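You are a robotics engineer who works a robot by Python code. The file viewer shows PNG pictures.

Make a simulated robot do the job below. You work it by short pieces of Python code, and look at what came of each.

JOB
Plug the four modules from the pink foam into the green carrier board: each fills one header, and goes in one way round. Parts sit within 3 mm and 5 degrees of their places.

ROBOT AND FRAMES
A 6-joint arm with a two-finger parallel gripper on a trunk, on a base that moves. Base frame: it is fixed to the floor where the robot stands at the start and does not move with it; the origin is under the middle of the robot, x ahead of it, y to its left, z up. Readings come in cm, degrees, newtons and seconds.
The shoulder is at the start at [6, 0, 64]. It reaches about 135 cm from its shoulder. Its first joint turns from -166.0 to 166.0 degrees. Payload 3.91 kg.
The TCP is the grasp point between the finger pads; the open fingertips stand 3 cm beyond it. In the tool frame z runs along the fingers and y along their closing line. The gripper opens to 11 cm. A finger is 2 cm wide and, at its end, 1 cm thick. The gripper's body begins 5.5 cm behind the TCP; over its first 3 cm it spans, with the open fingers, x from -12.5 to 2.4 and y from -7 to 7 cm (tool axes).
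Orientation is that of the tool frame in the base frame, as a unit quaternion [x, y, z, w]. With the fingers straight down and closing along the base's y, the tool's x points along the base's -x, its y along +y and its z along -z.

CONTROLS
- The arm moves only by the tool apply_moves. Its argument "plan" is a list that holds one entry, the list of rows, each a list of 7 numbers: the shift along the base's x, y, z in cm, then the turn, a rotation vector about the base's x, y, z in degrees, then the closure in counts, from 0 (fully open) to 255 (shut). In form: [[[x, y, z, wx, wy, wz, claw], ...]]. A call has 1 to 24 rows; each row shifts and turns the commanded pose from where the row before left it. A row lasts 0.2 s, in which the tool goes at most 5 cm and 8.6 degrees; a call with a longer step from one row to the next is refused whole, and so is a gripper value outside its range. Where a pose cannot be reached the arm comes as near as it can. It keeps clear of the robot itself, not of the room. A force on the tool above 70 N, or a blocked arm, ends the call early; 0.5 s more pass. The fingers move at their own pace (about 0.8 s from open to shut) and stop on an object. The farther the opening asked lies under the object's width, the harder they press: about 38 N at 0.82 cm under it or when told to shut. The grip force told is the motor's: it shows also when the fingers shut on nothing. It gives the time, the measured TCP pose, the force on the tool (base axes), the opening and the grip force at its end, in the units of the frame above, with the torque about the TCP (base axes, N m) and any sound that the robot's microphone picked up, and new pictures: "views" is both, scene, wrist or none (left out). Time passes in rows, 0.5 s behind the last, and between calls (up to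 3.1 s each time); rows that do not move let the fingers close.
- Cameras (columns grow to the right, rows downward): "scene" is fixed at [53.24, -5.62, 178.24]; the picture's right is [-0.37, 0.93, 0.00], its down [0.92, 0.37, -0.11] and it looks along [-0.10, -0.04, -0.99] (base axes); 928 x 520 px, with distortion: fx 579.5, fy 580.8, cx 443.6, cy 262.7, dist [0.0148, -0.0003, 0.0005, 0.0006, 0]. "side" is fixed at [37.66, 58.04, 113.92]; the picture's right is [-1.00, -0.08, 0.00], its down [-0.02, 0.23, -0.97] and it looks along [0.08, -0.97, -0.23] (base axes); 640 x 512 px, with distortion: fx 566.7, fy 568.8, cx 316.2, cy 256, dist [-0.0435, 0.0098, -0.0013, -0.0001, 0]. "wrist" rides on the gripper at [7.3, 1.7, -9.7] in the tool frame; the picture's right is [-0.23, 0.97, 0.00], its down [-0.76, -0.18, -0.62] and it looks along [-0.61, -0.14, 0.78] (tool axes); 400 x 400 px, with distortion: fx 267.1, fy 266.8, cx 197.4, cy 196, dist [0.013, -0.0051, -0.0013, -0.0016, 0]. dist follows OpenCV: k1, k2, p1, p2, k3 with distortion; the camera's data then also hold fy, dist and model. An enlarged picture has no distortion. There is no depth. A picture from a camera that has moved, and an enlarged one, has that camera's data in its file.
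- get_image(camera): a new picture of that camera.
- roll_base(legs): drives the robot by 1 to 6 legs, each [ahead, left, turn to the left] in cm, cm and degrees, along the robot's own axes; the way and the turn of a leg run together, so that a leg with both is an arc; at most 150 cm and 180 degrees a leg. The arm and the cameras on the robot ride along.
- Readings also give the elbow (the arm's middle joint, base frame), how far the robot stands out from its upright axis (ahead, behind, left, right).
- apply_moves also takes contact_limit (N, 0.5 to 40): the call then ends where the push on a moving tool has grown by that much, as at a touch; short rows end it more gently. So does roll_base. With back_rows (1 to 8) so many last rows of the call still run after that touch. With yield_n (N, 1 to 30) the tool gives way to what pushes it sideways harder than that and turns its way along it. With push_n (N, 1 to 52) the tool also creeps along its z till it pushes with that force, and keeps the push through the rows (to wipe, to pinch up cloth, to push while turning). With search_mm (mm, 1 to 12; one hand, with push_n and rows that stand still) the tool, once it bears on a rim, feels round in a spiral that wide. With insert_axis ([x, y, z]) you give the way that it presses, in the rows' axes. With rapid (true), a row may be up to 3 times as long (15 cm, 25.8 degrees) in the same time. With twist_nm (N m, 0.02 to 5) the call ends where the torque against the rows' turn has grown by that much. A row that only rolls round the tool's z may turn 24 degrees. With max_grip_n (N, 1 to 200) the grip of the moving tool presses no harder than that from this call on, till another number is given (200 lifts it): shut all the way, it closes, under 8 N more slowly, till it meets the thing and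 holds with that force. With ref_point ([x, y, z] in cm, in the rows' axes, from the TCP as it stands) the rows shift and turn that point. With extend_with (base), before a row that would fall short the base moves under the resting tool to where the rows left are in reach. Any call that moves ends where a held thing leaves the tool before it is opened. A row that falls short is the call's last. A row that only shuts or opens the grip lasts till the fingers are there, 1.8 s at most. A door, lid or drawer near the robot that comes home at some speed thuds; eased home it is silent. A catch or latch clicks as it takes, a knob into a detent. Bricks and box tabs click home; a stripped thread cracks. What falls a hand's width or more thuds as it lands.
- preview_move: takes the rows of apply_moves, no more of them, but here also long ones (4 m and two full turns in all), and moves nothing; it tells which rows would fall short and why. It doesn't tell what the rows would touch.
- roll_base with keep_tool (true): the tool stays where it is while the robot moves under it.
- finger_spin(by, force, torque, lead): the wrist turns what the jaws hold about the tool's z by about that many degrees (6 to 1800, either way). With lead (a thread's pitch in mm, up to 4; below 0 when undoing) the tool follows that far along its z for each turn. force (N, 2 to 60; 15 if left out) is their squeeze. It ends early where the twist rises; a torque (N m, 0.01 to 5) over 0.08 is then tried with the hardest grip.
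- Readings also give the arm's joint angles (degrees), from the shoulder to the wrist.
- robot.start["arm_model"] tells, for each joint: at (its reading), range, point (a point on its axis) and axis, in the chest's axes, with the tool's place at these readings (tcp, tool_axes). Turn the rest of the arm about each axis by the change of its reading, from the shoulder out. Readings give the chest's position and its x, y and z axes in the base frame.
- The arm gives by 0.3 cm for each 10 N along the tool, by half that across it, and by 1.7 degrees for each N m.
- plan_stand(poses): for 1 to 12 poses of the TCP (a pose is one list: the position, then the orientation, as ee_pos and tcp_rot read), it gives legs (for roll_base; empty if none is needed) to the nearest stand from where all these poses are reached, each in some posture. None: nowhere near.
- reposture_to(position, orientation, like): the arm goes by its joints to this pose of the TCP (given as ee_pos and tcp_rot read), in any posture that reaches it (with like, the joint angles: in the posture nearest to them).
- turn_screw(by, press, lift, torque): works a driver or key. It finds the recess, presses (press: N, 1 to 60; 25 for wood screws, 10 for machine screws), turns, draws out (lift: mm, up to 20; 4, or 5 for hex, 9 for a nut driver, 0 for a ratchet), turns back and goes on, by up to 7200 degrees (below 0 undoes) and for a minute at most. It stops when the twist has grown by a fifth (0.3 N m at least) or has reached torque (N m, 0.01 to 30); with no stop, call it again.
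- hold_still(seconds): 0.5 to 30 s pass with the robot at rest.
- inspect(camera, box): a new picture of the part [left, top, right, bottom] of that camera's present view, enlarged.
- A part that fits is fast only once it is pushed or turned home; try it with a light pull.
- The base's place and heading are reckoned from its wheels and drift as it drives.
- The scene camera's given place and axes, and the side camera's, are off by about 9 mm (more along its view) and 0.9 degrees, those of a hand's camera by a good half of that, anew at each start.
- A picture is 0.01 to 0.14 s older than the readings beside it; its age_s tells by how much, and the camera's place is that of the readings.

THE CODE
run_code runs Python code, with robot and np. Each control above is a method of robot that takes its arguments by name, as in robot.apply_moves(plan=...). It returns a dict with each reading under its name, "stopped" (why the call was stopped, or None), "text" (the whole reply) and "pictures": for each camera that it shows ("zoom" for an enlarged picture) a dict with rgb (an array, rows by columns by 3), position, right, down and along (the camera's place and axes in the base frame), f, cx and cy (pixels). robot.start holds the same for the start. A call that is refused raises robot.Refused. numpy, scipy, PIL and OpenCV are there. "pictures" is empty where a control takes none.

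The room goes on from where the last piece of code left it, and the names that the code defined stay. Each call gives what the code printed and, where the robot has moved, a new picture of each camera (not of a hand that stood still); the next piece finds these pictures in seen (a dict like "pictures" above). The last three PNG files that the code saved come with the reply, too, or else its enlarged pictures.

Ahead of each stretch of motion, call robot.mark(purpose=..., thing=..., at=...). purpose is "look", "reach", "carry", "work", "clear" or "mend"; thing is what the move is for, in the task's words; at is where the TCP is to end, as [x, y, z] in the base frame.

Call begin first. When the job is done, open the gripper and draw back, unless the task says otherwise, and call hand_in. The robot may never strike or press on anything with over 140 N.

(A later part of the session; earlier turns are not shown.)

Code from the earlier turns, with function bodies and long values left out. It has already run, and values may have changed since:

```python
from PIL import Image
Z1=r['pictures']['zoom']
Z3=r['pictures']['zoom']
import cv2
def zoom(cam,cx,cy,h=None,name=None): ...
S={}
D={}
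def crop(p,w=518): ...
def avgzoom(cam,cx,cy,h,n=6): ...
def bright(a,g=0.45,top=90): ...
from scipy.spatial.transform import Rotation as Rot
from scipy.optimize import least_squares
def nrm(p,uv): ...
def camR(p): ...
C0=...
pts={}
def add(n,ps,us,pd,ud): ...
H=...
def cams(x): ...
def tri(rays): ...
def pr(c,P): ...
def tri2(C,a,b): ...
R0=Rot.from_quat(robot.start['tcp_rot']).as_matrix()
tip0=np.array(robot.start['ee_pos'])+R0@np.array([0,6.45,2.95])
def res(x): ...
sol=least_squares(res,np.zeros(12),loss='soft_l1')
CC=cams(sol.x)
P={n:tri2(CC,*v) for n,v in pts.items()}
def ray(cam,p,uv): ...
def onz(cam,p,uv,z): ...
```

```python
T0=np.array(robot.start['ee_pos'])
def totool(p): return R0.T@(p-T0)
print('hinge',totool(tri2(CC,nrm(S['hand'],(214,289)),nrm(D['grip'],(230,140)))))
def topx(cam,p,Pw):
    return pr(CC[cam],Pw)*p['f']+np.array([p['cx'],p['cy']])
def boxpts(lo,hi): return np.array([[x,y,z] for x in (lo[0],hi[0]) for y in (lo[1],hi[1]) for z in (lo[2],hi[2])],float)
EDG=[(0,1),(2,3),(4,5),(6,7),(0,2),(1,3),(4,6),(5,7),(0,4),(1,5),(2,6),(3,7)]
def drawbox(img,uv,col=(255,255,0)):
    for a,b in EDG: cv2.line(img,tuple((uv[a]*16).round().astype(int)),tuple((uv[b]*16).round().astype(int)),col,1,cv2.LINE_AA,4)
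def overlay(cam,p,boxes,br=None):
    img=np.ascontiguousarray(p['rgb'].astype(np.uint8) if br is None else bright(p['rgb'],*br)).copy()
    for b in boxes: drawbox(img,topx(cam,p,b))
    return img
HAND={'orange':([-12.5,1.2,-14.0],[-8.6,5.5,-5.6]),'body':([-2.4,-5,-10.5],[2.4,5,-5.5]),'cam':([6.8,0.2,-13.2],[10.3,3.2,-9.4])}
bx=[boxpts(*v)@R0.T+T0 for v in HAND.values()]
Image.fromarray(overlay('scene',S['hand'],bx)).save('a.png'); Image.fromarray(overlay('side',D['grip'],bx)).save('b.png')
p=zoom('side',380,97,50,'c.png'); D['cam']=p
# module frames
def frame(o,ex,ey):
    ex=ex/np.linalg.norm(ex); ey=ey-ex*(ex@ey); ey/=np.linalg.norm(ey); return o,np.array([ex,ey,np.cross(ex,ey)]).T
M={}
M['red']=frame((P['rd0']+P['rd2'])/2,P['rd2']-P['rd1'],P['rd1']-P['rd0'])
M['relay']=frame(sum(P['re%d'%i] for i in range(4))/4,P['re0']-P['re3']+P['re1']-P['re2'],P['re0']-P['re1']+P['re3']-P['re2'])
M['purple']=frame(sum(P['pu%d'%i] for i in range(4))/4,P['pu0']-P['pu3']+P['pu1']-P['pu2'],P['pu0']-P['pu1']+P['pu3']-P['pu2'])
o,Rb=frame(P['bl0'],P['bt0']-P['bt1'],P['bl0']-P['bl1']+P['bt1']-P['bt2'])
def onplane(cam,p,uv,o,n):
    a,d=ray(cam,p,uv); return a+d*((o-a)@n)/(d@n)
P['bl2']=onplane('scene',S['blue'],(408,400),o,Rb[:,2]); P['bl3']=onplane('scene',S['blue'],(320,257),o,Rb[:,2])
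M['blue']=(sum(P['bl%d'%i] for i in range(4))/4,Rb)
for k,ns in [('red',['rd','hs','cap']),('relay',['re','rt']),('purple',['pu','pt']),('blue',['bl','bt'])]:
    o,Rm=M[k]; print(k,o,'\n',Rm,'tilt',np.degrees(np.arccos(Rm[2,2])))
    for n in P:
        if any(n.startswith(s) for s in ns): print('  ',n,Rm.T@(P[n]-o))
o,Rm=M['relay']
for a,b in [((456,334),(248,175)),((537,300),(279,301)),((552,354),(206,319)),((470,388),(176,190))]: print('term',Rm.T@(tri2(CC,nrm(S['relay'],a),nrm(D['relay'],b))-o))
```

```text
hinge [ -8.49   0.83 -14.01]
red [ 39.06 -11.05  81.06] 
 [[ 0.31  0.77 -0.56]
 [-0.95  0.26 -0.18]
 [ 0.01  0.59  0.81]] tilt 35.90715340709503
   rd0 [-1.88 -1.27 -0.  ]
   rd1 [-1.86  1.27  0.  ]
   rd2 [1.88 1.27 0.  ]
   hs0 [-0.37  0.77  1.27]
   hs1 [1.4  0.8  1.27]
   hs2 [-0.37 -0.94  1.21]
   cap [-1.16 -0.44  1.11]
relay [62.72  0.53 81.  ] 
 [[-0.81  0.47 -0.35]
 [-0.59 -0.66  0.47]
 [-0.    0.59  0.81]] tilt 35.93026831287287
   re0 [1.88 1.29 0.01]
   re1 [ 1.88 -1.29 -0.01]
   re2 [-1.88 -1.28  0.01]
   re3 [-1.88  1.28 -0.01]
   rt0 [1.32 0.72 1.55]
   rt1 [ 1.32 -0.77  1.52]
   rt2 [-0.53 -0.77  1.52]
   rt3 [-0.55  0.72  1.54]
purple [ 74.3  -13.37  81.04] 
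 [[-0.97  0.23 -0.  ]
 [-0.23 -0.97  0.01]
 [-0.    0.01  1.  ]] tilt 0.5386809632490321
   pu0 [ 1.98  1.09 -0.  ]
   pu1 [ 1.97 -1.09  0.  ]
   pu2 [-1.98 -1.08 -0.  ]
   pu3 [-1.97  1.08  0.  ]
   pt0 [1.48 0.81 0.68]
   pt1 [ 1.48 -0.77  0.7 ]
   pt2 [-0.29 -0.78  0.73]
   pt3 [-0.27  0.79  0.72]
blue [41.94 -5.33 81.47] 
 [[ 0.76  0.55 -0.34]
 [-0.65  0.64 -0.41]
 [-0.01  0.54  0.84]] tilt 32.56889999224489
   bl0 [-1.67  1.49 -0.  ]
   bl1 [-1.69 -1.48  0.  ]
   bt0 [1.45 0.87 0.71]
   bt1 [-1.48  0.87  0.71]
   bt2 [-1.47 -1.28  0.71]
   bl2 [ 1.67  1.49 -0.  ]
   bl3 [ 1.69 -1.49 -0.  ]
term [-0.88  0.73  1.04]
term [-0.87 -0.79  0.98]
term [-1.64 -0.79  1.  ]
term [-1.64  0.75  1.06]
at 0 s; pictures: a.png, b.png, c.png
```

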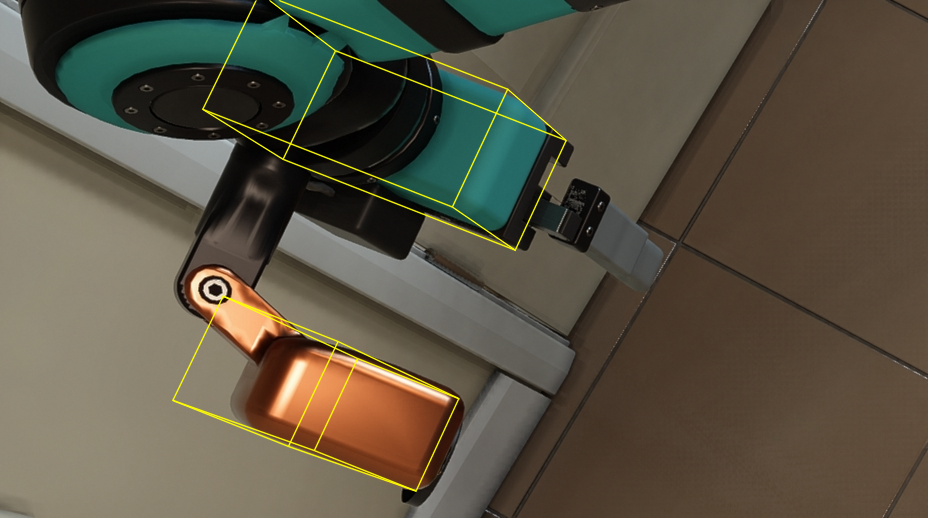

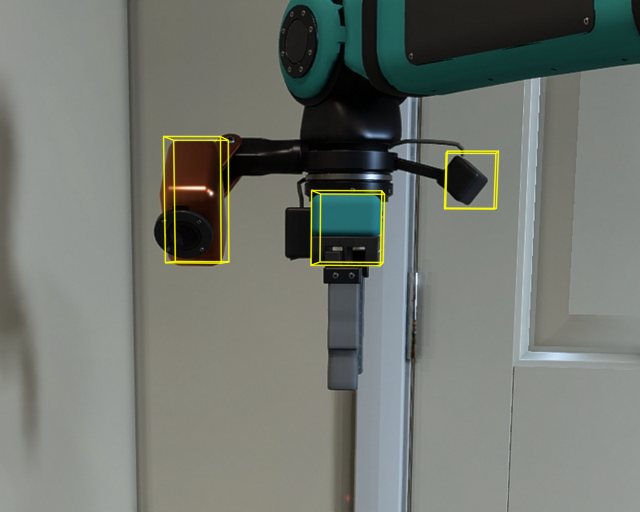

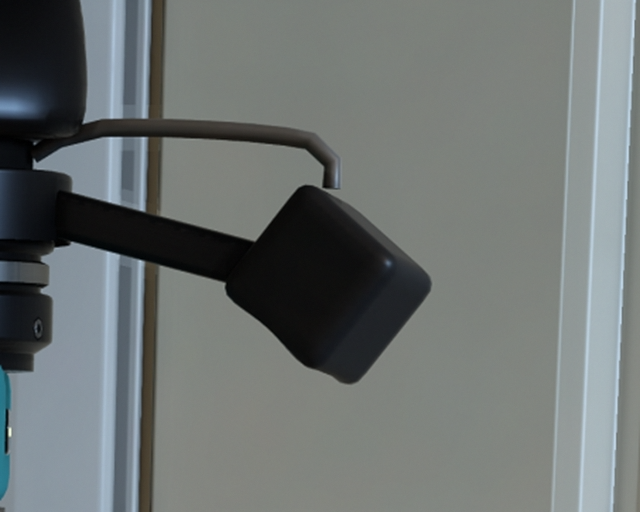

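```python
def m2px(k,p,pm): o,Rm=M[k]; return topx('side',p,o+Rm@np.array(pm,float))
def f_red(x):
    a,b,z,cx=x
    return np.r_[m2px('red',D['red2'],(cx-a,b,z))-(270,360),m2px('red',D['red2'],(cx-a,-b,z))-(320,390),m2px('red',D['red2'],(cx+a,b,z))-(191,237)]
s=least_squares(f_red,[1.2,.3,-.9,0]); print('red',s.x,s.fun)
def f_b(x):
    a,b,z,cx,z2=x
    return np.r_[m2px('blue',D['blue2'],(cx-a,b,z))-(343,357),m2px('blue',D['blue2'],(cx-a,-b,z))-(374,366),m2px('blue',D['blue2'],(cx+a,b,z2))-(147,257)]
s=least_squares(f_b,[1.2,.3,-.9,0,-.7]); print('blue',s.x,s.fun)
def f_p(x):
    a,z,cx=x;b=.3
    return np.r_[m2px('purple',D['purple2'],(cx-a,-b,z))-(225,330),m2px('purple',D['purple2'],(cx+a,-b,z))-(420,319)]
s=least_squares(f_p,[1.2,-.9,0]); print('purple',s.x,s.fun)
for k in 'ABCD':
    q=np.array([P[k+str(i)] for i in range(4)]); print(k,q.mean(0),np.linalg.norm(q[1]-q[0]+q[2]-q[3])/2,np.linalg.norm(q[3]-q[0]+q[2]-q[1])/2,np.degrees(np.arctan2(*(q[3]-q[0]+q[2]-q[1])[[1,0]])),np.degrees(np.arctan2(*(q[1]-q[0]+q[2]-q[3])[[1,0]]))-90)
print(np.degrees(np.arctan2(*(P['s3']-P['s2']+P['s4']-P['s1'])[[1,0]])),np.degrees(np.arctan2(*(P['s2']-P['s1']+P['s3']-P['s4'])[[1,0]]))-90)
# board top, wood top, foam
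for n,a,b in [('board',(S['bc'],(667,193)),(D['b2'],(288,352))),('board',(S['bc'],(519,474)),(D['b1'],(73,289))),('wood',(S['bc'],(712,175)),(D['b2'],(335,465))),('pocket',(S['blue'],(672,494)),(D['blue'],(99,427))),('pocket',(S['blue'],(724,401)),(D['blue'],(243,433))),('pocket',(S['blue'],(489,397)),(D['blue'],(162,292))),('pocketR',(S['red'],(481,420)),(D['red'],(101,267))),('pocketR',(S['red'],(273,307)),(D['red'],(150,149))),('mat',(S['red'],(267,23)),(D['red'],(490,201)))]:
    print(n,tri2(CC,nrm(*a),nrm(*b)))
p=zoom('wrist',200,200,400,'a.png')
Image.fromarray(cv2.resize(robot.start['pictures']['wrist']['rgb'],None,fx=2.5,fy=2.5,interpolation=cv2.INTER_CUBIC)).save('a.png')
W0a=zoom('wrist',80,195,100,'b.png'); W0b=zoom('wrist',345,135,100,'c.png')
print({a:b for a,b in W0a.items() if a!='rgb'},W0a['rgb'].shape)
```

```text
red [ 1.2   0.28 -0.92 -0.03] [-1.27  0.43 -0.32  0.54  1.63 -1.  ]
blue [ 1.11  0.2  -0.92 -0.01 -0.88] [ 0.26 -0.77 -0.27  0.77  0.    0.  ]
purple [ 0.85 -0.89 -0.01] [-0.02 -0.42  0.02  0.43]
A [ 58.32 -12.76  83.18] 2.614983809396695 1.0900619049348057 -8.398983081345214 -6.450849882819043
B [58.97 -5.63 83.15] 2.1940046722117414 1.0786130023399865 -6.774403207649338 -6.810062738824925
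C [ 65.21 -13.77  83.18] 1.089841920910239 1.8317535899628703 -7.577524342568067 -6.4932707473097935
D [65.92 -6.26 83.16] 1.0922698424605428 2.9891803202676086 -6.54337763674004 -7.288748697214004
-6.87084453464645 -6.778821916438957
board [56.23 -2.13 82.23]
board [69.58 -3.66 82.21]
wood [54.92 -0.51 81.1 ]
pocket [43.78 -1.44 81.4 ]
pocket [42.29 -1.23 81.52]
pocket [43.44 -4.39 81.39]
pocketR [41.25 -9.92 81.5 ]
pocketR [ 40.85 -13.31  81.43]
mat [ 36.8  -15.04  80.13]
{'position': array([ 34.8 , -47.36, 115.51]), 'right': array([0.23, 0.97, 0.  ]), 'down': array([ 0.76, -0.18,  0.62]), 'along': array([ 0.61, -0.14, -0.78]), 'f': 1069.0, 'cx': 666.8, 'cy': 203.7, 'age_s': 0.035} (400, 400, 3)
at 0 s; pictures: a.png, b.png, c.png
```

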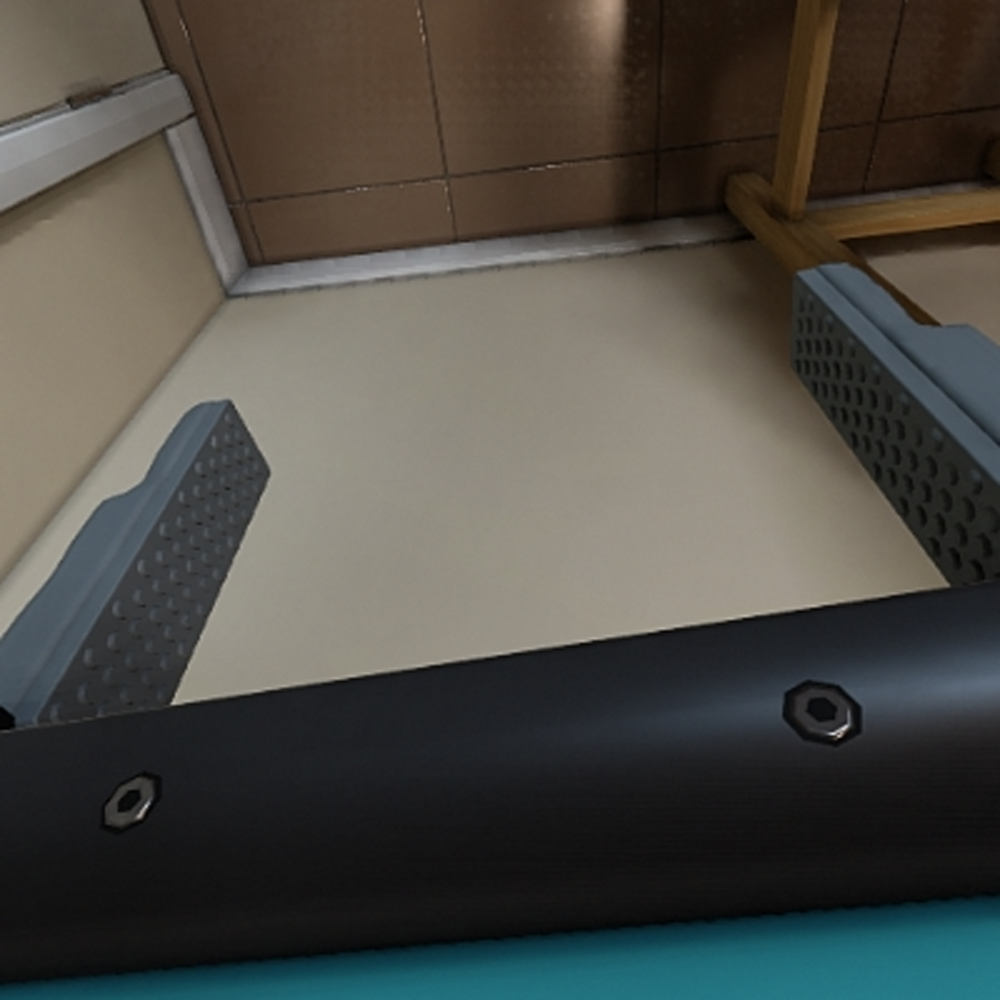

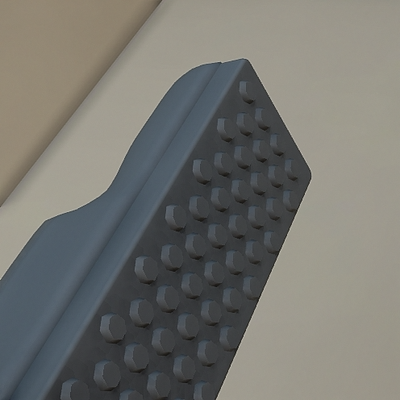

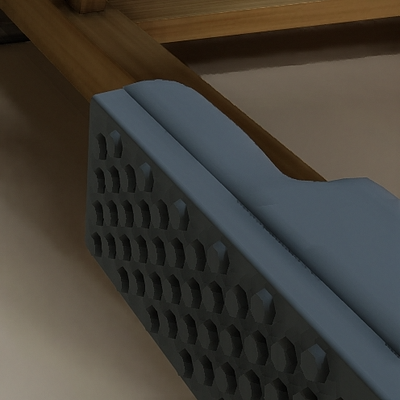

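```python
from scipy.spatial.transform import Slerp
from scipy.interpolate import CubicSpline
def Rz(a): return Rot.from_euler('z',a,degrees=True).as_matrix()
def Ry(a): return Rot.from_euler('y',a,degrees=True).as_matrix()
def Rx(a): return Rot.from_euler('x',a,degrees=True).as_matrix()
def rv(Rm): return np.degrees(Rot.from_matrix(Rm).as_rotvec())
def vr(v): return Rot.from_rotvec(np.radians(v)).as_matrix()
def claw(w): return float(np.clip(255*(1-w/11),0,255))
last=robot.start
def pose(r=None):
    r=r or last; return np.array(r['ee_pos'],float),Rot.from_quat(r['tcp_rot']).as_matrix()
AM=robot.start['arm_model']; CH=np.array(robot.start['chest position']); CA=np.array(robot.start['chest axes']).T
def fk(q):
    Rm=np.eye(3);t=np.zeros(3);J=[]
    for i in range(7):
        a=np.array(AM['axis'][i]);p=np.array(AM['point'][i]); J.append(CA@(Rm@p+t)+CH)
        if np.linalg.norm(a)<.1: continue
        Ri=vr(a/np.linalg.norm(a)*(q[i]-AM['at'][i])); t=t+Rm@(p-Ri@p); Rm=Rm@Ri
    return CA@(Rm@np.array(AM['tcp'])+t)+CH, CA@Rm@np.array(AM['tool_axes']).T,np.array(J)
def ik(p,Rm,q0):
    def f(x):
        a,b,_=fk(np.insert(x,2,0)); return np.r_[a-p,rv(Rot.from_matrix(b).as_matrix()@Rm.T)]
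    s=least_squares(f,np.delete(np.array(q0,float),2)); return np.insert(s.x,2,0)
def bez(ctrl,u):
    c=np.array(ctrl,float)
    while len(c)>1: c=c[:-1]*(1-u)+c[1:]*u
    return c[0]
def sm(u): u=np.clip(u,0,1); return u*u*(3-2*u)
def ease(u,a=0.3):
    v=1/(1-a)
    return v*u*u/(2*a) if u<a else (1-v*(1-u)**2/(2*a) if u>1-a else v*(u-a/2))
def path(ctrl,Rf,n,cl,rw=(0,1),cw=(0,1)):
    us=np.linspace(0,1,400); ps=np.array([bez(ctrl,u) for u in us]); s=np.r_[0,np.cumsum(np.linalg.norm(np.diff(ps,axis=0),axis=1))]; s/=s[-1]
    out=[]
    for i in range(1,n+1):
        t=i/n; u=np.interp(ease(t),s,us)
        out.append((bez(ctrl,u),Rf(ease(np.clip((t-rw[0])/(rw[1]-rw[0]),0,1),0.2)),cl[0]+(cl[1]-cl[0])*np.clip((t-cw[0])/(cw[1]-cw[0]),0,1)))
    return out
def slerp(Ra,Rb):
    v=rv(Rb@Ra.T); return lambda u: vr(v*u)@Ra
def rows(ps,start=None):
    p,Rm=start or pose(); out=[]
    for q,Rq,c in ps:
        out.append([*map(float,q-p),*map(float,rv(Rq@Rm.T)),float(round(c))]); p,Rm=q,Rq
    return out
def show(r):
    print({k:r.get(k) for k in ['t','stopped','ee_pos','force','wrist_torque','gripper_width','finger_force','joint angles']})
def go(rw,**kw):
    global last
    last=robot.apply_moves(plan=[rw],**kw); print(last['text']); return last
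# obstacles: (origin,R,lo,hi)
RB=Rz(-6.82)
def bb(p): return RB.T@np.array(p,float)
def obox(a,b,z0,z1):
    a=bb([*a,0]);b=bb([*b,0]); lo=np.minimum(a,b);hi=np.maximum(a,b); lo[2]=z0;hi[2]=z1; return (np.zeros(3),RB,lo,hi)
OB={'wall':(np.zeros(3),RB,np.array([78.1,-200,0]),np.array([90,200,250.])),
    'table':obox((36.4,-15.4),(82,30),70,80.13),'wood':obox((54.92,-0.51),(69.3,-18.8),80,81.1),
    'board':obox((56.23,-2.13),(67.98,-17.14),82.05,82.22),'foam':obox((42.25,0.27),(49.3,-15.0),80,80.5),
    'pockR':obox((40.85,-13.31),(42.7,-10.1),80,81.47),'pockB':obox((42.29,-1.23),(43.44,-4.39),80,81.47),
    'prop':obox((38,1),(51,17),80,89.5),'usb':obox((67.6,-11.1),(69.2,-10),82,82.9)}
HD={}
for k,az,L in [('A',173.18,2.6),('B',-6.82,2.2),('C',-96.82,1.82),('D',83.18,3.0)]:
    o=np.mean([P[k+str(i)] for i in range(4)],axis=0); o[2]=83.17
    HD[k]=(o,Rz(az-90),L); OB['h'+k]=(o,Rz(az-90),np.array([-L/2,-.55,-.95]),np.array([L/2,.55,0]))
MB={'red':[([-1.88,-1.27,-.16],[1.88,1.27,0]),([-.37,-.9,0],[1.4,.85,1.25]),([-1.53,-.81,0],[-.79,-.07,1.11]),([-1.24,-.3,-.91],[1.24,.3,-.16])],
    'relay':[([-1.88,-1.285,-.16],[1.88,1.285,0]),([-.54,-.76,0],[1.32,.74,1.53]),([-1.64,-.77,0],[-.87,.76,1.02]),([-.65,-.3,-.91],[.65,.3,-.16])],
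    'blue':[([-1.68,-1.49,-.16],[1.68,1.49,0]),([-1.47,-1.28,0],[1.47,.87,.71]),([-1.05,-.3,-.91],[1.05,.3,-.16])],
    'purple':[([-1.975,-1.085,-.16],[1.975,1.085,0]),([-.28,-.78,0],[1.48,.8,.71]),([-.85,-.3,-.91],[.85,.3,-.16])]}
def surf(lo,hi,st=0.5):
    g=[np.linspace(a,b,max(2,int((b-a)/st)+1)) for a,b in zip(lo,hi)]
    X=np.stack(np.meshgrid(*g,indexing='ij'),-1).reshape(-1,3)
    return X[(np.isclose(X,lo)|np.isclose(X,hi)).any(1)]
HP={'orange':surf([-12.7,-1,-14],[-8.3,7,-5.5]),'body':surf([-2.4,-5,-10.5],[2.4,5,-5.5]),'bbox':surf([-4.2,-2.5,-9.7],[-2.4,2.5,-6]),'cam':surf([6.6,0.2,-13],[9.7,3.2,-9.3]),'wrist':surf([-4.5,-6,-26],[4.5,6,-10.5],1)}
def handpts(w):
    d=dict(HP); d['fingers']=np.vstack([surf([-1,w/2,0.3],[1,w/2+1,3],.1),surf([-1,-w/2-1,0.3],[1,-w/2,3],.1),surf([-1.2,w/2,-5.5],[1.2,w/2+1.6,0.3]),surf([-1.2,-w/2-1.6,-5.5],[1.2,-w/2,0.3])]); return d
def sdist(X,ob):
    o,Rm,lo,hi=ob; q=(X-o)@Rm; d=np.maximum(np.array(lo)-q,q-np.array(hi)); return (np.linalg.norm(np.maximum(d,0),axis=1)+np.minimum(d.max(1),0)).min()
def clear(ps,skip=(),lim=2.0,held=None,w=None):
    obs=dict(OB)
    for k in M:
        for i,(lo,hi) in enumerate(MB[k]): obs[k+str(i)]=(M[k][0],M[k][1],lo,hi)
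    best={}
    for j,(p,Rm,c) in enumerate(ps):
        hp=handpts(w or 11*(1-c/255))
        if held: hp['held']=np.vstack([surf(lo,hi,.2) for lo,hi in MB[held[0]]])@held[2].T+held[1]
        for a,X in hp.items():
            Xw=X@Rm.T+p
            for b,ob in obs.items():
                if any(b.startswith(s) for s in skip): continue
                d=sdist(Xw,ob)
                if d<lim and d<best.get((a,b),(99,))[0]: best[(a,b)]=(round(d,2),j)
    print(sorted([(float(v[0]),k,v[1]) for k,v in best.items()]))
def joints(ps):
    q=last['joint angles']; Q=[]
    for p,Rm,c in ps: q=ik(p,Rm,q); Q.append(q)
    Q=np.array(Q); print('q end',Q[-1],'min',Q.min(0),'max',Q.max(0),'step',np.abs(np.diff(Q,axis=0)).max(0) if len(Q)>1 else '','elbow',fk(Q[-1])[2][3]); return Q
def along(k,xc,yc,zt,camside):
    o,Rm=M[k]; x=Rm[:,1]*camside; z=-Rm[:,2]; return o+Rm@np.array([xc,yc,zt+3]),np.array([x,np.cross(z,x),z]).T
g,Rg=along('red',-0.065,-0.05,0.2,-1)
n_=M['red'][1][:,2]; p0,R0_=pose()
pre=g+3.2*n_
ps=path([p0,p0+[-3,20,-2],pre+8*n_,pre],slerp(R0_,Rg),16,(0,claw(4.2)),rw=(0,0.9),cw=(0.2,0.8))
rw=rows(ps); print(np.array(rw)); joints(ps); clear(ps+[(g,Rg,claw(4.2))])
print(robot.preview_move(plan=[rw])['text'])
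print('thing behind',onz('scene',robot.start['pictures']['scene'],(477,25),0))
```

```text
[[ -0.06   0.41  -0.04   0.08  -0.54   0.27   0.  ]
 [ -0.19   1.22  -0.14   0.24  -1.62   0.8    0.  ]
 [ -0.35   2.02  -0.29   0.4   -2.69   1.33   0.  ]
 [ -0.55   2.8   -0.51   0.46  -3.11   1.54  13.  ]
 [ -0.77   3.53  -0.83   0.46  -3.11   1.54  30.  ]
 [ -0.91   3.71  -1.11   0.46  -3.11   1.54  46.  ]
 [ -0.96   3.63  -1.33   0.46  -3.11   1.54  62.  ]
 [ -0.98   3.53  -1.55   0.46  -3.11   1.54  79.  ]
 [ -0.97   3.43  -1.78   0.46  -3.11   1.54  95.  ]
 [ -0.9    3.3   -2.03   0.46  -3.11   1.54 112.  ]
 [ -0.75   3.14  -2.32   0.46  -3.11   1.54 128.  ]
 [ -0.41   2.72  -2.49   0.44  -2.98   1.48 144.  ]
 [  0.09   1.85  -2.22   0.3   -2.05   1.01 158.  ]
 [  0.47   1.02  -1.73   0.14  -0.97   0.48 158.  ]
 [  0.53   0.4   -1.05   0.01  -0.09   0.04 158.  ]
 [  0.22   0.09  -0.34   0.     0.     0.   158.  ]]
q end [ 41.27 -34.17   0.   142.51  36.74  57.27 -76.04] min [ 41.27 -34.85   0.    90.67   0.46  57.27 -76.45] max [ 53.68   0.82   0.   142.51  36.74  88.44 -53.96] step [1.88 3.81 0.   4.74 3.42 2.91 2.53] elbow [-16.15  19.39 115.63]
[(0.25, ('fingers', 'red0'), 16), (0.46, ('fingers', 'table'), 16), (0.47, ('fingers', 'pockR'), 16), (0.63, ('fingers', 'red1'), 16), (0.63, ('fingers', 'red2'), 16), (0.87, ('fingers', 'red3'), 16), (0.98, ('fingers', 'foam'), 16)]
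every row is in reach
thing behind [-44.15 -31.19   0.  ]
at 0 s; pictures: scene, wrist, side
```

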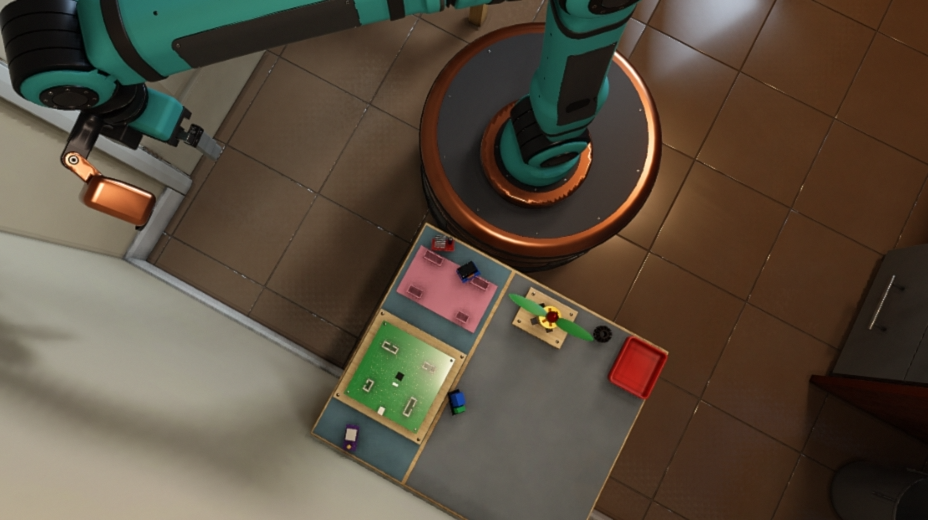

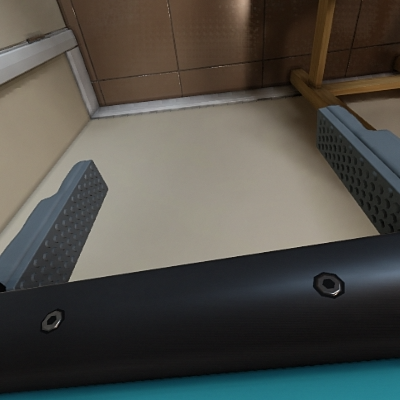

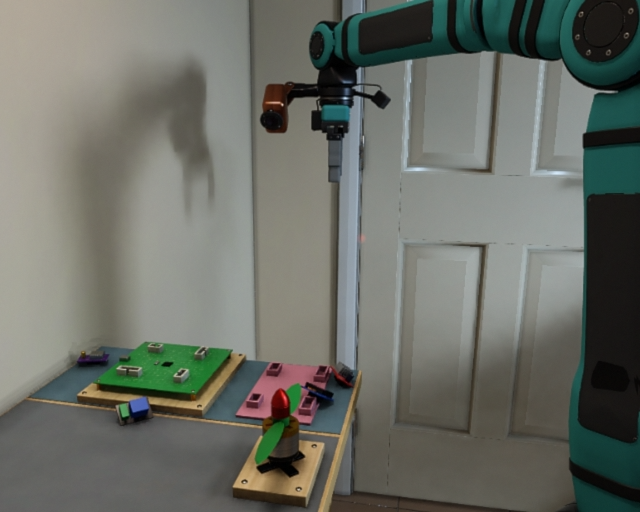

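```python
S['t1']=avgzoom('scene',402,350,86,4); S['t2']=avgzoom('scene',402,402,86,4); S['t3']=avgzoom('scene',402,376,86,4)
D['t1']=avgzoom('side',140,368,84,4); D['t2']=avgzoom('side',195,368,84,4)
def dots(p,sig=1.6,thr=6,sc=4):
    a=p['rgb'].astype(np.float32); v=a[...,0]-0.35*a[...,1]-0.1*a[...,2]
    g=cv2.GaussianBlur(v,(0,0),sig)-cv2.GaussianBlur(v,(0,0),sig*2.5)
    mx=cv2.dilate(g,np.ones((5,5))); ys,xs=np.where((g==mx)&(g>thr)); out=[]
    for x,y in zip(xs,ys):
        if not(4<x<g.shape[1]-5 and 4<y<g.shape[0]-5): continue
        hx=g[y,x+1]+g[y,x-1]-2*g[y,x]; hy=g[y+1,x]+g[y-1,x]-2*g[y,x]; hxy=(g[y+1,x+1]+g[y-1,x-1]-g[y+1,x-1]-g[y-1,x+1])/4
        det=hx*hy-hxy**2
        if det<=0 or (hx+hy)**2/det>sc+4: continue
        d=-np.linalg.solve([[hx,hxy],[hxy,hy]],[(g[y,x+1]-g[y,x-1])/2,(g[y+1,x]-g[y-1,x])/2])
        if np.abs(d).max()<1: out.append((x+d[0],y+d[1],g[y,x],(hx+hy)**2/det))
    return np.array(out)
V=[]
for k in ['t1','t2','t3']:
    d=dots(S[k],1.5,4,0.25); img=S[k]['rgb'].astype(np.uint8).copy()
    for x,y,*_ in d:
        w=onz('scene',S[k],(x,y),82.22); 
        if sdist(w[None],OB['board'])>0.01 or np.min([sdist(w[None],OB[h]) for h in ['hA','hB','hC','hD','usb']])<0.1: continue
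        q=bb(w); 
        if np.min(np.r_[q[:2]-OB['board'][2][:2],OB['board'][3][:2]-q[:2]])<0.9: continue
        V.append((k,x,y,w)); cv2.circle(img,(int(round(x)),int(round(y))),6,(255,0,0),1)
    if k!='t3': Image.fromarray(img).save({'t1':'a.png','t2':'b.png'}[k])
print(len(V))
import pickle
```

```text
551
at 0 s; pictures: a.png, b.png
```

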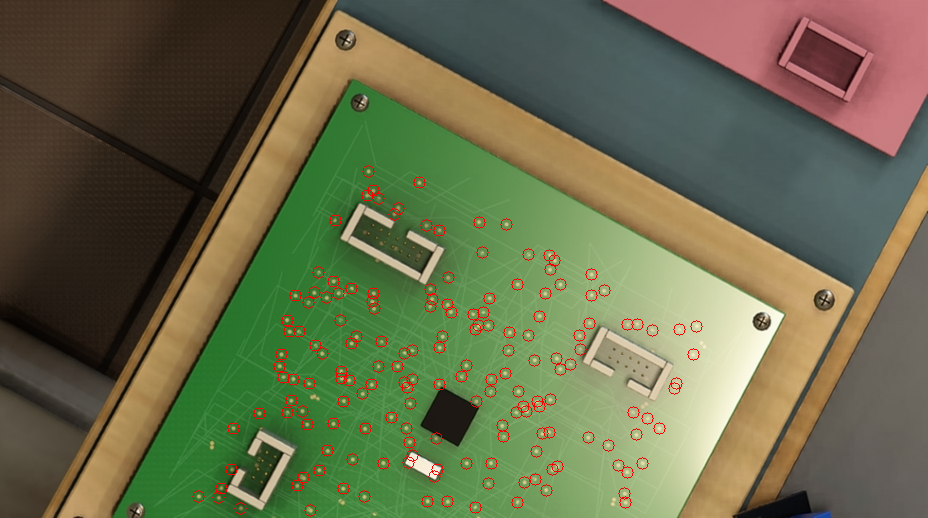

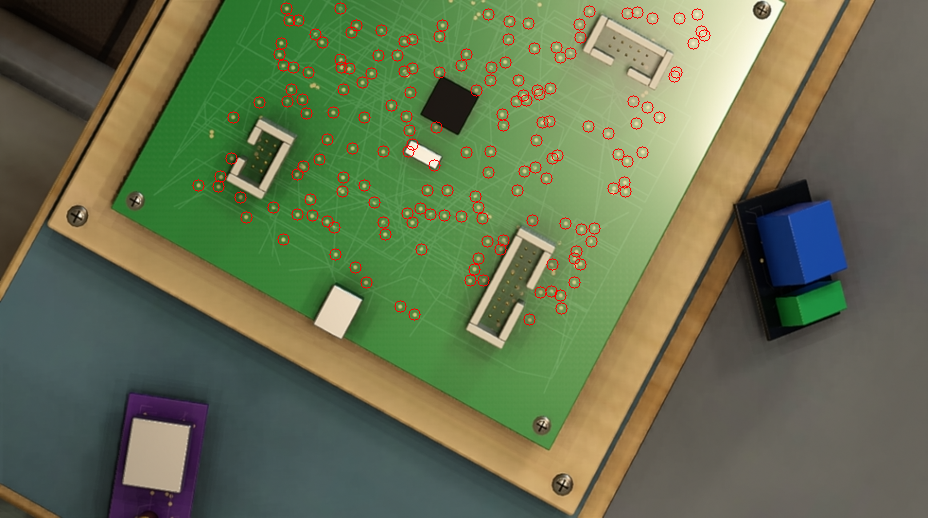

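```python
robot.mark(purpose='reach',thing='red module',at=[float(v) for v in g])
cmd=(ps[-1][0],ps[-1][1])
r=go(rw)
print('aim',cmd[0],'err',pose()[0]-cmd[0],rv(pose()[1]@cmd[1].T))
```

```text
t: 4.5
ee_pos: [35.44, -12.09, 86.25]
tcp_rot: [-0.15, 0.939, 0.045, 0.305]
force: [-0.5, 0.1, 0.4]
wrist_torque: [0.0, -0.01, -0.01]
gripper_width: 4.21
finger_force: 0.0
joint angles: [41.3, -34.3, 0.0, 142.5, 36.6, 57.2, -75.7]
elbow: [-16.27, 19.44, 115.63]
joints allow a turn about the tool's z of: [240.0, -90.0]
robot x, y, heading: [-0.24, -0.01, -0.1]
stands out: [41.1, 30.5, 30.5, 30.5]
chest position: [5.98, 0.05, 63.93]
chest axes: [[1.0, 0.0, -0.0004], [0.0, 1.0, -0.0005], [0.0004, 0.0005, 1.0]]
aim [ 35.43 -12.15  86.21] err [0.01 0.06 0.04] [-0.07 -0.04 -0.23]
at 4 s; pictures: scene, wrist, side
```

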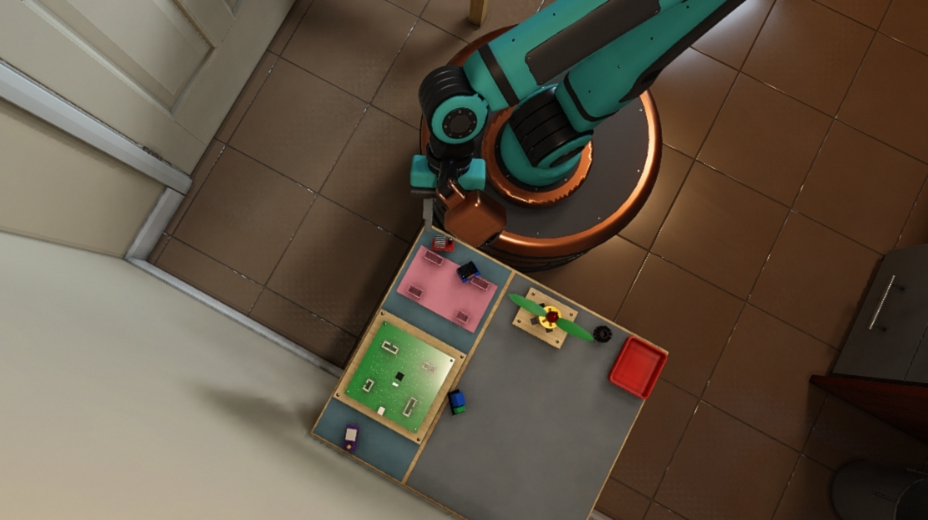

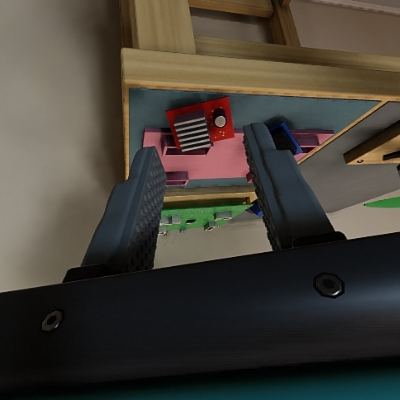

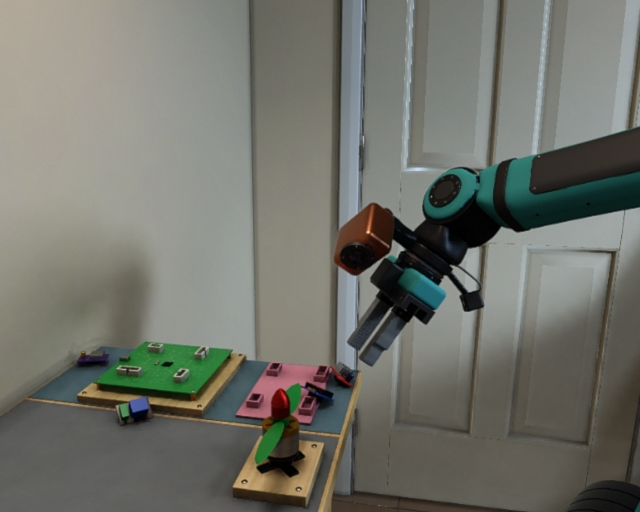

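```python
def fingerboxes(r=None):
    p,Rm=pose(r); w=(r or last)['gripper_width']
    return [boxpts([-1,w/2,0.3],[1,w/2+1,3])@Rm.T+p,boxpts([-1,-w/2-1,0.3],[1,-w/2,3])@Rm.T+p]
r1=last
D['f1']=avgzoom('side',368,350,70,3); S['f1']=avgzoom('scene',436,212,70,3)
Image.fromarray(np.hstack([D['f1']['rgb'].astype(np.uint8),overlay('side',D['f1'],fingerboxes())])).save('a.png')
Image.fromarray(np.hstack([bright(S['f1']['rgb'],.7,200)[:,200:750],overlay('scene',S['f1'],fingerboxes(),(.7,200))[:,200:750]])).save('b.png')
def wmosaic(x0,y0,x1,y1,sc=4,n=1):
    # one undistorted, enlarged wrist picture put together from tiles
    f=267.1*sc; W=int((x1-x0)*sc); Hh=int((y1-y0)*sc); cx=(197.4-x0)*sc; cy=(196-y0)*sc
    acc=np.zeros((Hh,W,3));wt=np.zeros((Hh,W)); t=int(400/sc)
    xs=np.linspace(x0,x1-t,int(np.ceil((x1-x0-t)/(t*.8)))+1); ys=np.linspace(y0,y1-t,int(np.ceil((y1-y0-t)/(t*.8)))+1)
    ramp=np.minimum(np.minimum(np.arange(400),np.arange(400)[::-1])+.01,40.); ww=np.outer(ramp,ramp).astype(np.float32)
    for x in xs:
        for y in ys:
            for i in range(n):
                p=robot.inspect(camera='wrist',box=[int(x),int(y),int(x)+t,int(y)+t])['pictures']['zoom']; s=f/p['f']
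                A=np.array([[s,0,cx-s*p['cx']],[0,s,cy-s*p['cy']]])
                w_=cv2.warpAffine(ww,A,(W,Hh)); acc+=cv2.warpAffine(p['rgb'].astype(np.float32),A,(W,Hh),flags=cv2.INTER_CUBIC,borderMode=cv2.BORDER_REPLICATE)*w_[...,None]; wt+=w_
    q={k:v for k,v in p.items()}; q.update(rgb=np.clip(acc/np.maximum(wt,1e-6)[...,None],0,255),f=f,cx=cx,cy=cy); return q
W1=wmosaic(100,70,340,250); Image.fromarray(bright(W1['rgb'],.8,200)).save('c.png')
print(W1['position'],np.array([W1['right'],W1['down'],W1['along']]).tolist())
```

```text
[ 23.76 -14.03  89.7 ] [[-0.1247, 0.9842, 0.1258], [0.2925, -0.0847, 0.9525], [0.9481, 0.1556, -0.2773]]
at 4 s; pictures: a.png, b.png, c.png
```

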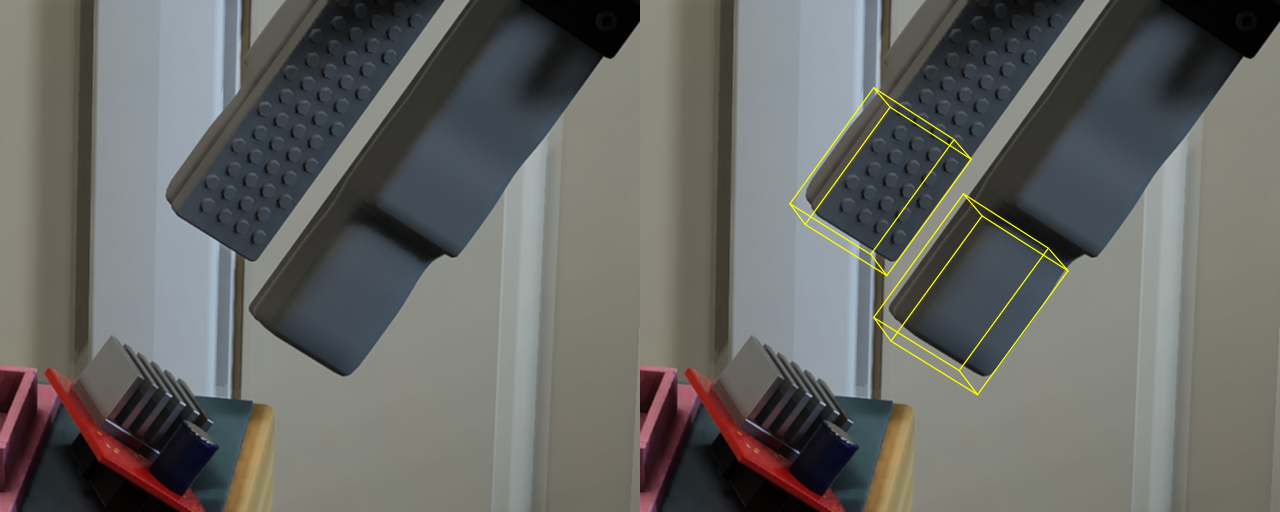

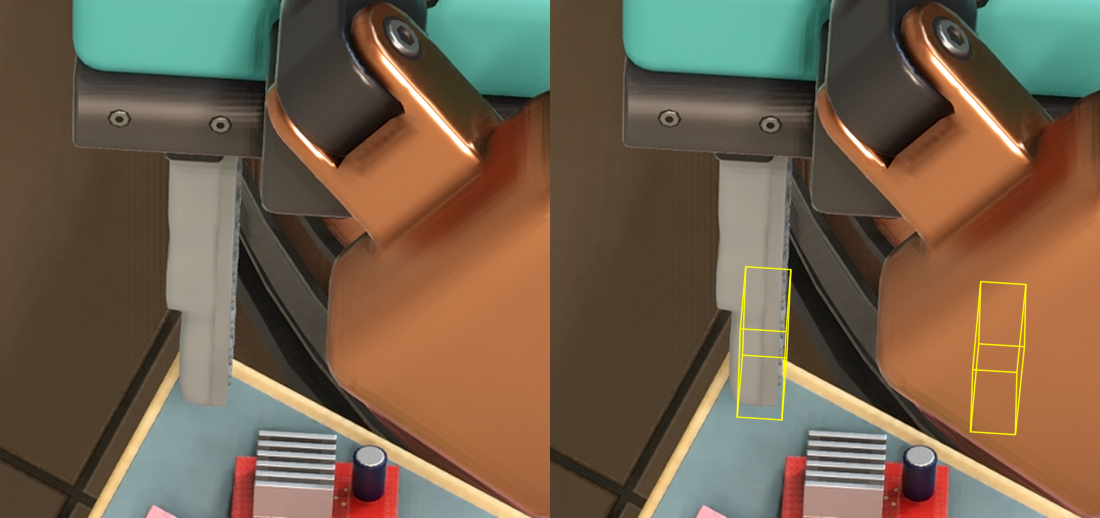

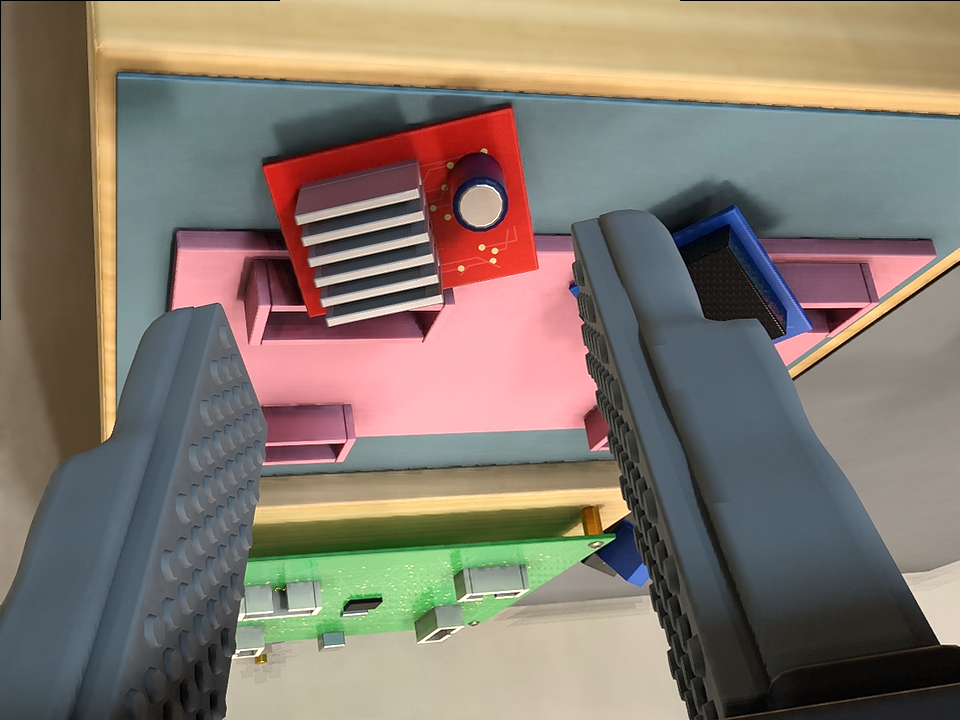

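```python
# general bundle: observations (cam, pose index, point name, normalised uv, sigma)
POSES=[robot.start,r1]
def wnom(r):
    p=r['pictures']['wrist'] if 'wrist' in r.get('pictures',{}) else None
    t,Rm=pose(r); return Rm.T@(np.array(p['position'])-t),Rm.T@camR(p)
t_,Rm_=pose(r1); WN=(Rm_.T@(W1['position']-t_),Rm_.T@camR(W1)); print(WN[0],wnom(robot.start)[0],rv(WN[1]@wnom(robot.start)[1].T))
OBS=[]
for n,(a,b) in pts.items():
    if n in('prop','tip','g1','g2'): continue
    OBS+= [('scene',0,n,a,3e-4),('side',0,n,b,3e-4)]
def ob(cam,i,n,p,uv,s=1.5): OBS.append((cam,i,n,nrm(p,uv),max(s/p['f'],3e-4)))
ob('scene',0,'mat',S['red'],(267,23)); ob('side',0,'mat',D['red'],(490,201))
ob('scene',0,'bc2',S['bc'],(667,193)); ob('side',0,'bc2',D['b2'],(288,352))
ob('scene',0,'rd3',S['red'],(338,184)); ob('scene',0,'f0',S['red'],(205,262)); P['rd3']=M['red'][0]+M['red'][1]@[1.88,-1.27,0]; P['f0']=onz('scene',S['red'],(205,262),80.5); P['mat']=np.array([36.8,-15.04,80.13]); P['bc2']=np.array([56.23,-2.13,82.23])
for n,uv in dict(rd0=(512,104),rd1=(538,268),rd3=(262,162),hs0=(444,302),hs1=(326,325),hs2=(422,197),cap=(480,205),mat=(117,78),f1=(936,253),f0=(175,247),bl1=(735,207),bl0=(812,329),s2=(596,545),s3=(473,624),bc2=(616,537)).items(): ob('wrist',1,n,W1,uv)
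# tool points: T:name ; finger points carry the opening
ob('wrist',0,'F-+',W0a,(248,58));ob('wrist',0,'F--',W0a,(312,177));ob('wrist',0,'F++',W0b,(89,95));ob('wrist',0,'F+-',W0b,(88,252),3)
ob('wrist',1,'F-+',W1,(221,303));ob('wrist',1,'F--',W1,(268,430),3);ob('wrist',1,'F++',W1,(571,223))
ob('side',1,'F--',D['f1'],(170,208));ob('side',1,'F-+',D['f1'],(254,263));ob('side',1,'F+-',D['f1'],(246,310),2)
ob('scene',1,'F--',S['f1'],(427,406),2); ob('side',0,'F-+',D['fing'],(369,384),2)
ob('scene',0,'G+',S['fing'],(485,206));ob('side',0,'G+',D['fing'],(338,107));ob('scene',0,'G-',S['fing'],(457,266));ob('side',0,'G-',D['fing'],(292,107));ob('side',1,'G+',D['f1'],(605,20))
ob('scene',0,'Hinge',S['hand'],(214,289));ob('side',0,'Hinge',D['grip'],(230,140));ob('scene',1,'Hinge',S['f1'],(604,37),3)
def bundle(verbose=True):
    global CC,WC,FP,PE
    names=sorted({o[2] for o in OBS if o[2][0] not in 'FGH'}); idx={n:i for i,n in enumerate(names)}; NP=len(POSES)
    def unpack(x):
        C=cams(x[:12]); W=(WN[0]+x[12:15],vr(x[15:18])@WN[1]); fp=x[18:27]; pe=x[27:27+6*NP].reshape(NP,6); X=x[27+6*NP:].reshape(-1,3); return C,W,fp,pe,X
    def f(x,lab=False):
        C,W,fp,pe,X=unpack(x); r=[]
        TP=[(pose(q)[0]+e[:3],vr(e[3:])@pose(q)[1],q['gripper_width']) for q,e in zip(POSES,pe)]
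        for cam,i,n,uv,s in OBS:
            t,Rm,w=TP[i]
            if n[0]=='F': Y=t+Rm@np.array([fp[0]*(1 if n[2]=='+' else -1),(w/2+fp[1])*(1 if n[1]=='+' else -1),fp[2]])
            elif n[0]=='G': Y=t+Rm@np.array([fp[3]*(1 if n[1]=='+' else -1),w/2+fp[4],fp[5]])
            elif n[0]=='H': Y=t+Rm@fp[6:9]
            else: Y=X[idx[n]]
            c=C[cam] if cam!='wrist' else (t+Rm@W[0],Rm@W[1])
            r.append((pr(c,Y)-uv)/s)
        if lab: return np.array(r)
        r=list(np.concatenate(r))
        z=np.array([X[idx[k+str(i)]][2] for k in 'ABCD' for i in range(4)]); r+=list((z-z.mean())/0.03)
        z=np.array([X[idx['s%d'%i]][2] for i in range(1,5)]); r+=list((z-z.mean())/0.02)
        r+=list(x[:18]/np.array([.6,.6,.9,.55,.55,.55,.6,.9,.6,.55,.55,.55,.35,.35,.35,.3,.3,.3]))
        r+=list((fp[:3]-[1,0,3])/[.1,.1,.3]); r+=list((pe/[.03,.03,.03,.1,.1,.1]).ravel())
        return np.array(r)
    x0=np.r_[sol.x,np.zeros(6),[1,0,3,.55,1.6,-4.87,-8.5,.8,-14],np.zeros(6*NP),np.concatenate([P[n] for n in names])]
    s=least_squares(f,x0,loss='soft_l1'); CC,WC,FP,PE,X=unpack(s.x)
    for n in names: P[n]=X[idx[n]]
    print('cost',s.cost,'cams',s.x[:18],'\nfinger',FP,'\npose err',PE)
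    for o,e in zip(OBS,f(s.x,True)):
        if np.abs(e).max()>2: print(o[:3],e)
old={k:v.copy() for k,v in P.items()}
bundle()
for n in ['rd0','rd1','rd2','rd3','re0','pu0','D0','s1','s3']: print(n,P[n],P[n]-old[n])
```

```text
[ 7.45  1.74 -9.67] [ 7.14  1.62 -9.53] [0.03 0.11 0.01]
cost 48.243468954119514 cams [-0.28 -0.6   1.2   0.24  0.61 -0.5  -0.2   0.24  0.16 -0.03  0.39 -0.12 -0.84 -0.43  0.56 -0.19 -0.02  0.38] 
finger [  0.99   0.08   2.82   0.55   1.64  -5.06  -8.5    0.93 -14.31] 
pose err [[ 0.01 -0.   -0.01  0.02  0.01 -0.04]
 [-0.01  0.    0.01 -0.02 -0.    0.01]]
('scene', 0, 'w3') [0.04 2.3 ]
('side', 0, 'hs2') [-0.17 -3.43]
('side', 1, 'F--') [2.23 3.38]
rd0 [37.55 -9.49 80.25] [ 0.06  0.1  -0.05]
rd1 [39.53 -8.85 81.79] [0.07 0.11 0.  ]
rd2 [ 40.7  -12.42  81.82] [0.07 0.1  0.01]
rd3 [ 38.72 -13.07  80.2 ] [ 0.04  0.09 -0.12]
re0 [61.97 -1.3  81.76] [0.16 0.12 0.01]
pu0 [ 72.81 -14.83  81.1 ] [0.19 0.06 0.06]
D0 [64.53 -6.52 83.19] [0.17 0.1  0.04]
s1 [ 55.27 -15.01  82.41] [0.13 0.08 0.04]
s3 [69.27 -4.03 82.41] [0.2  0.11 0.04]
at 4 s; pictures: none, as the robot has not moved
```

```python
MP={'red':{'rd0':(-1.875,-1.27,0),'rd1':(-1.875,1.27,0),'rd2':(1.875,1.27,0),'rd3':(1.875,-1.27,0),'hs0':(-.37,.78,1.27),'hs1':(1.4,.8,1.27),'cap':(-1.16,-.44,1.11)}}
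Mold=dict(M)
for k,ns in [('relay',['re','rt']),('purple',['pu','pt']),('blue',['bl0','bl1','bt'])]:
    MP[k]={n:Mold[k][1].T@(old[n]-Mold[k][0]) for n in old if any(n.startswith(s) for s in ns) and n!='prop'}
def kabsch(A,B):
    A=np.array(A,float);B=np.array(B,float); Rm=Rot.align_vectors(B-B.mean(0),A-A.mean(0))[0].as_matrix(); return B.mean(0)-Rm@A.mean(0),Rm
def refresh():
    global RB
    for k in list(M): M[k]=kabsch(list(MP[k].values()),[P[n] for n in MP[k]])
    a=(np.degrees(np.arctan2(*(P['s3']-P['s2']+P['s4']-P['s1'])[[1,0]]))+np.degrees(np.arctan2(*(P['s2']-P['s1']+P['s3']-P['s4'])[[1,0]]))-90)/2
    zt=np.mean([P[k+str(i)][2] for k in 'ABCD' for i in range(4)])
    for k,az in [('A',180),('B',0),('C',-90),('D',90)]:
        o=np.mean([P[k+str(i)] for i in range(4)],axis=0); o[2]=zt; HD[k]=(o,Rz(a+az-90),HD[k][2]); OB['h'+k]=(o,HD[k][1],*OB['h'+k][2:])
    print('board yaw',a,'header top',zt)
refresh()
for k in M: print(k,M[k][0],rv(M[k][1]@Mold[k][1].T),np.degrees(np.arccos(M[k][1][2,2])))
for k in ['table','wood','board','foam','pockR','pockB','usb']:
    o,Rm,lo,hi=OB[k]; OB[k]=(np.array([0.07,0.1,0]) if k in('table','foam','pockR','pockB') else np.array([.16,.09,.04]),Rm,lo,hi)
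g,Rg=along('red',-0.065,-0.05,0.15,-1)
t,Rm=pose(); print('delta in tool frame',Rm.T@(g-t),rv(Rm.T@Rg))
def wcam(r=None):
    t,Rm=pose(r); return (t+Rm@WC[0],Rm@WC[1])
def mboxes(k,T=None):
    o,Rm=T or M[k]; return [boxpts(lo,hi)@Rm.T+o for lo,hi in MB[k]]
def fingerboxes(r=None):
    p,Rm=pose(r); w=(r or last)['gripper_width']+0.16
    return [boxpts([-1,w/2,0.3],[1,w/2+1,2.85])@Rm.T+p,boxpts([-1,-w/2-1,0.3],[1,-w/2,2.85])@Rm.T+p]
CC['wrist']=wcam()
Image.fromarray(overlay('wrist',W1,mboxes('red')[:3]+fingerboxes(),(.8,200))).save('a.png')
Image.fromarray(overlay('side',D['f1'],mboxes('red')+fingerboxes(),(.8,200))).save('b.png')
```

```text
board yaw -6.889096634851299 header top 83.20332369858542
red [ 39.13 -10.95  81.04] [ 0.5  -0.41 -0.18] 36.4496032053569
relay [62.89  0.66 81.01] [-0.09 -0.09 -0.05] 36.05484456192525
purple [ 74.49 -13.31  81.1 ] [-0.12 -0.08 -0.07] 0.6867531139432868
blue [42.02 -5.21 81.46] [-0.15 -0.17 -0.03] 32.56312494360778
delta in tool frame [0.01 0.02 3.34] [-0.38 -0.52  0.22]
at 4 s; pictures: a.png, b.png
```

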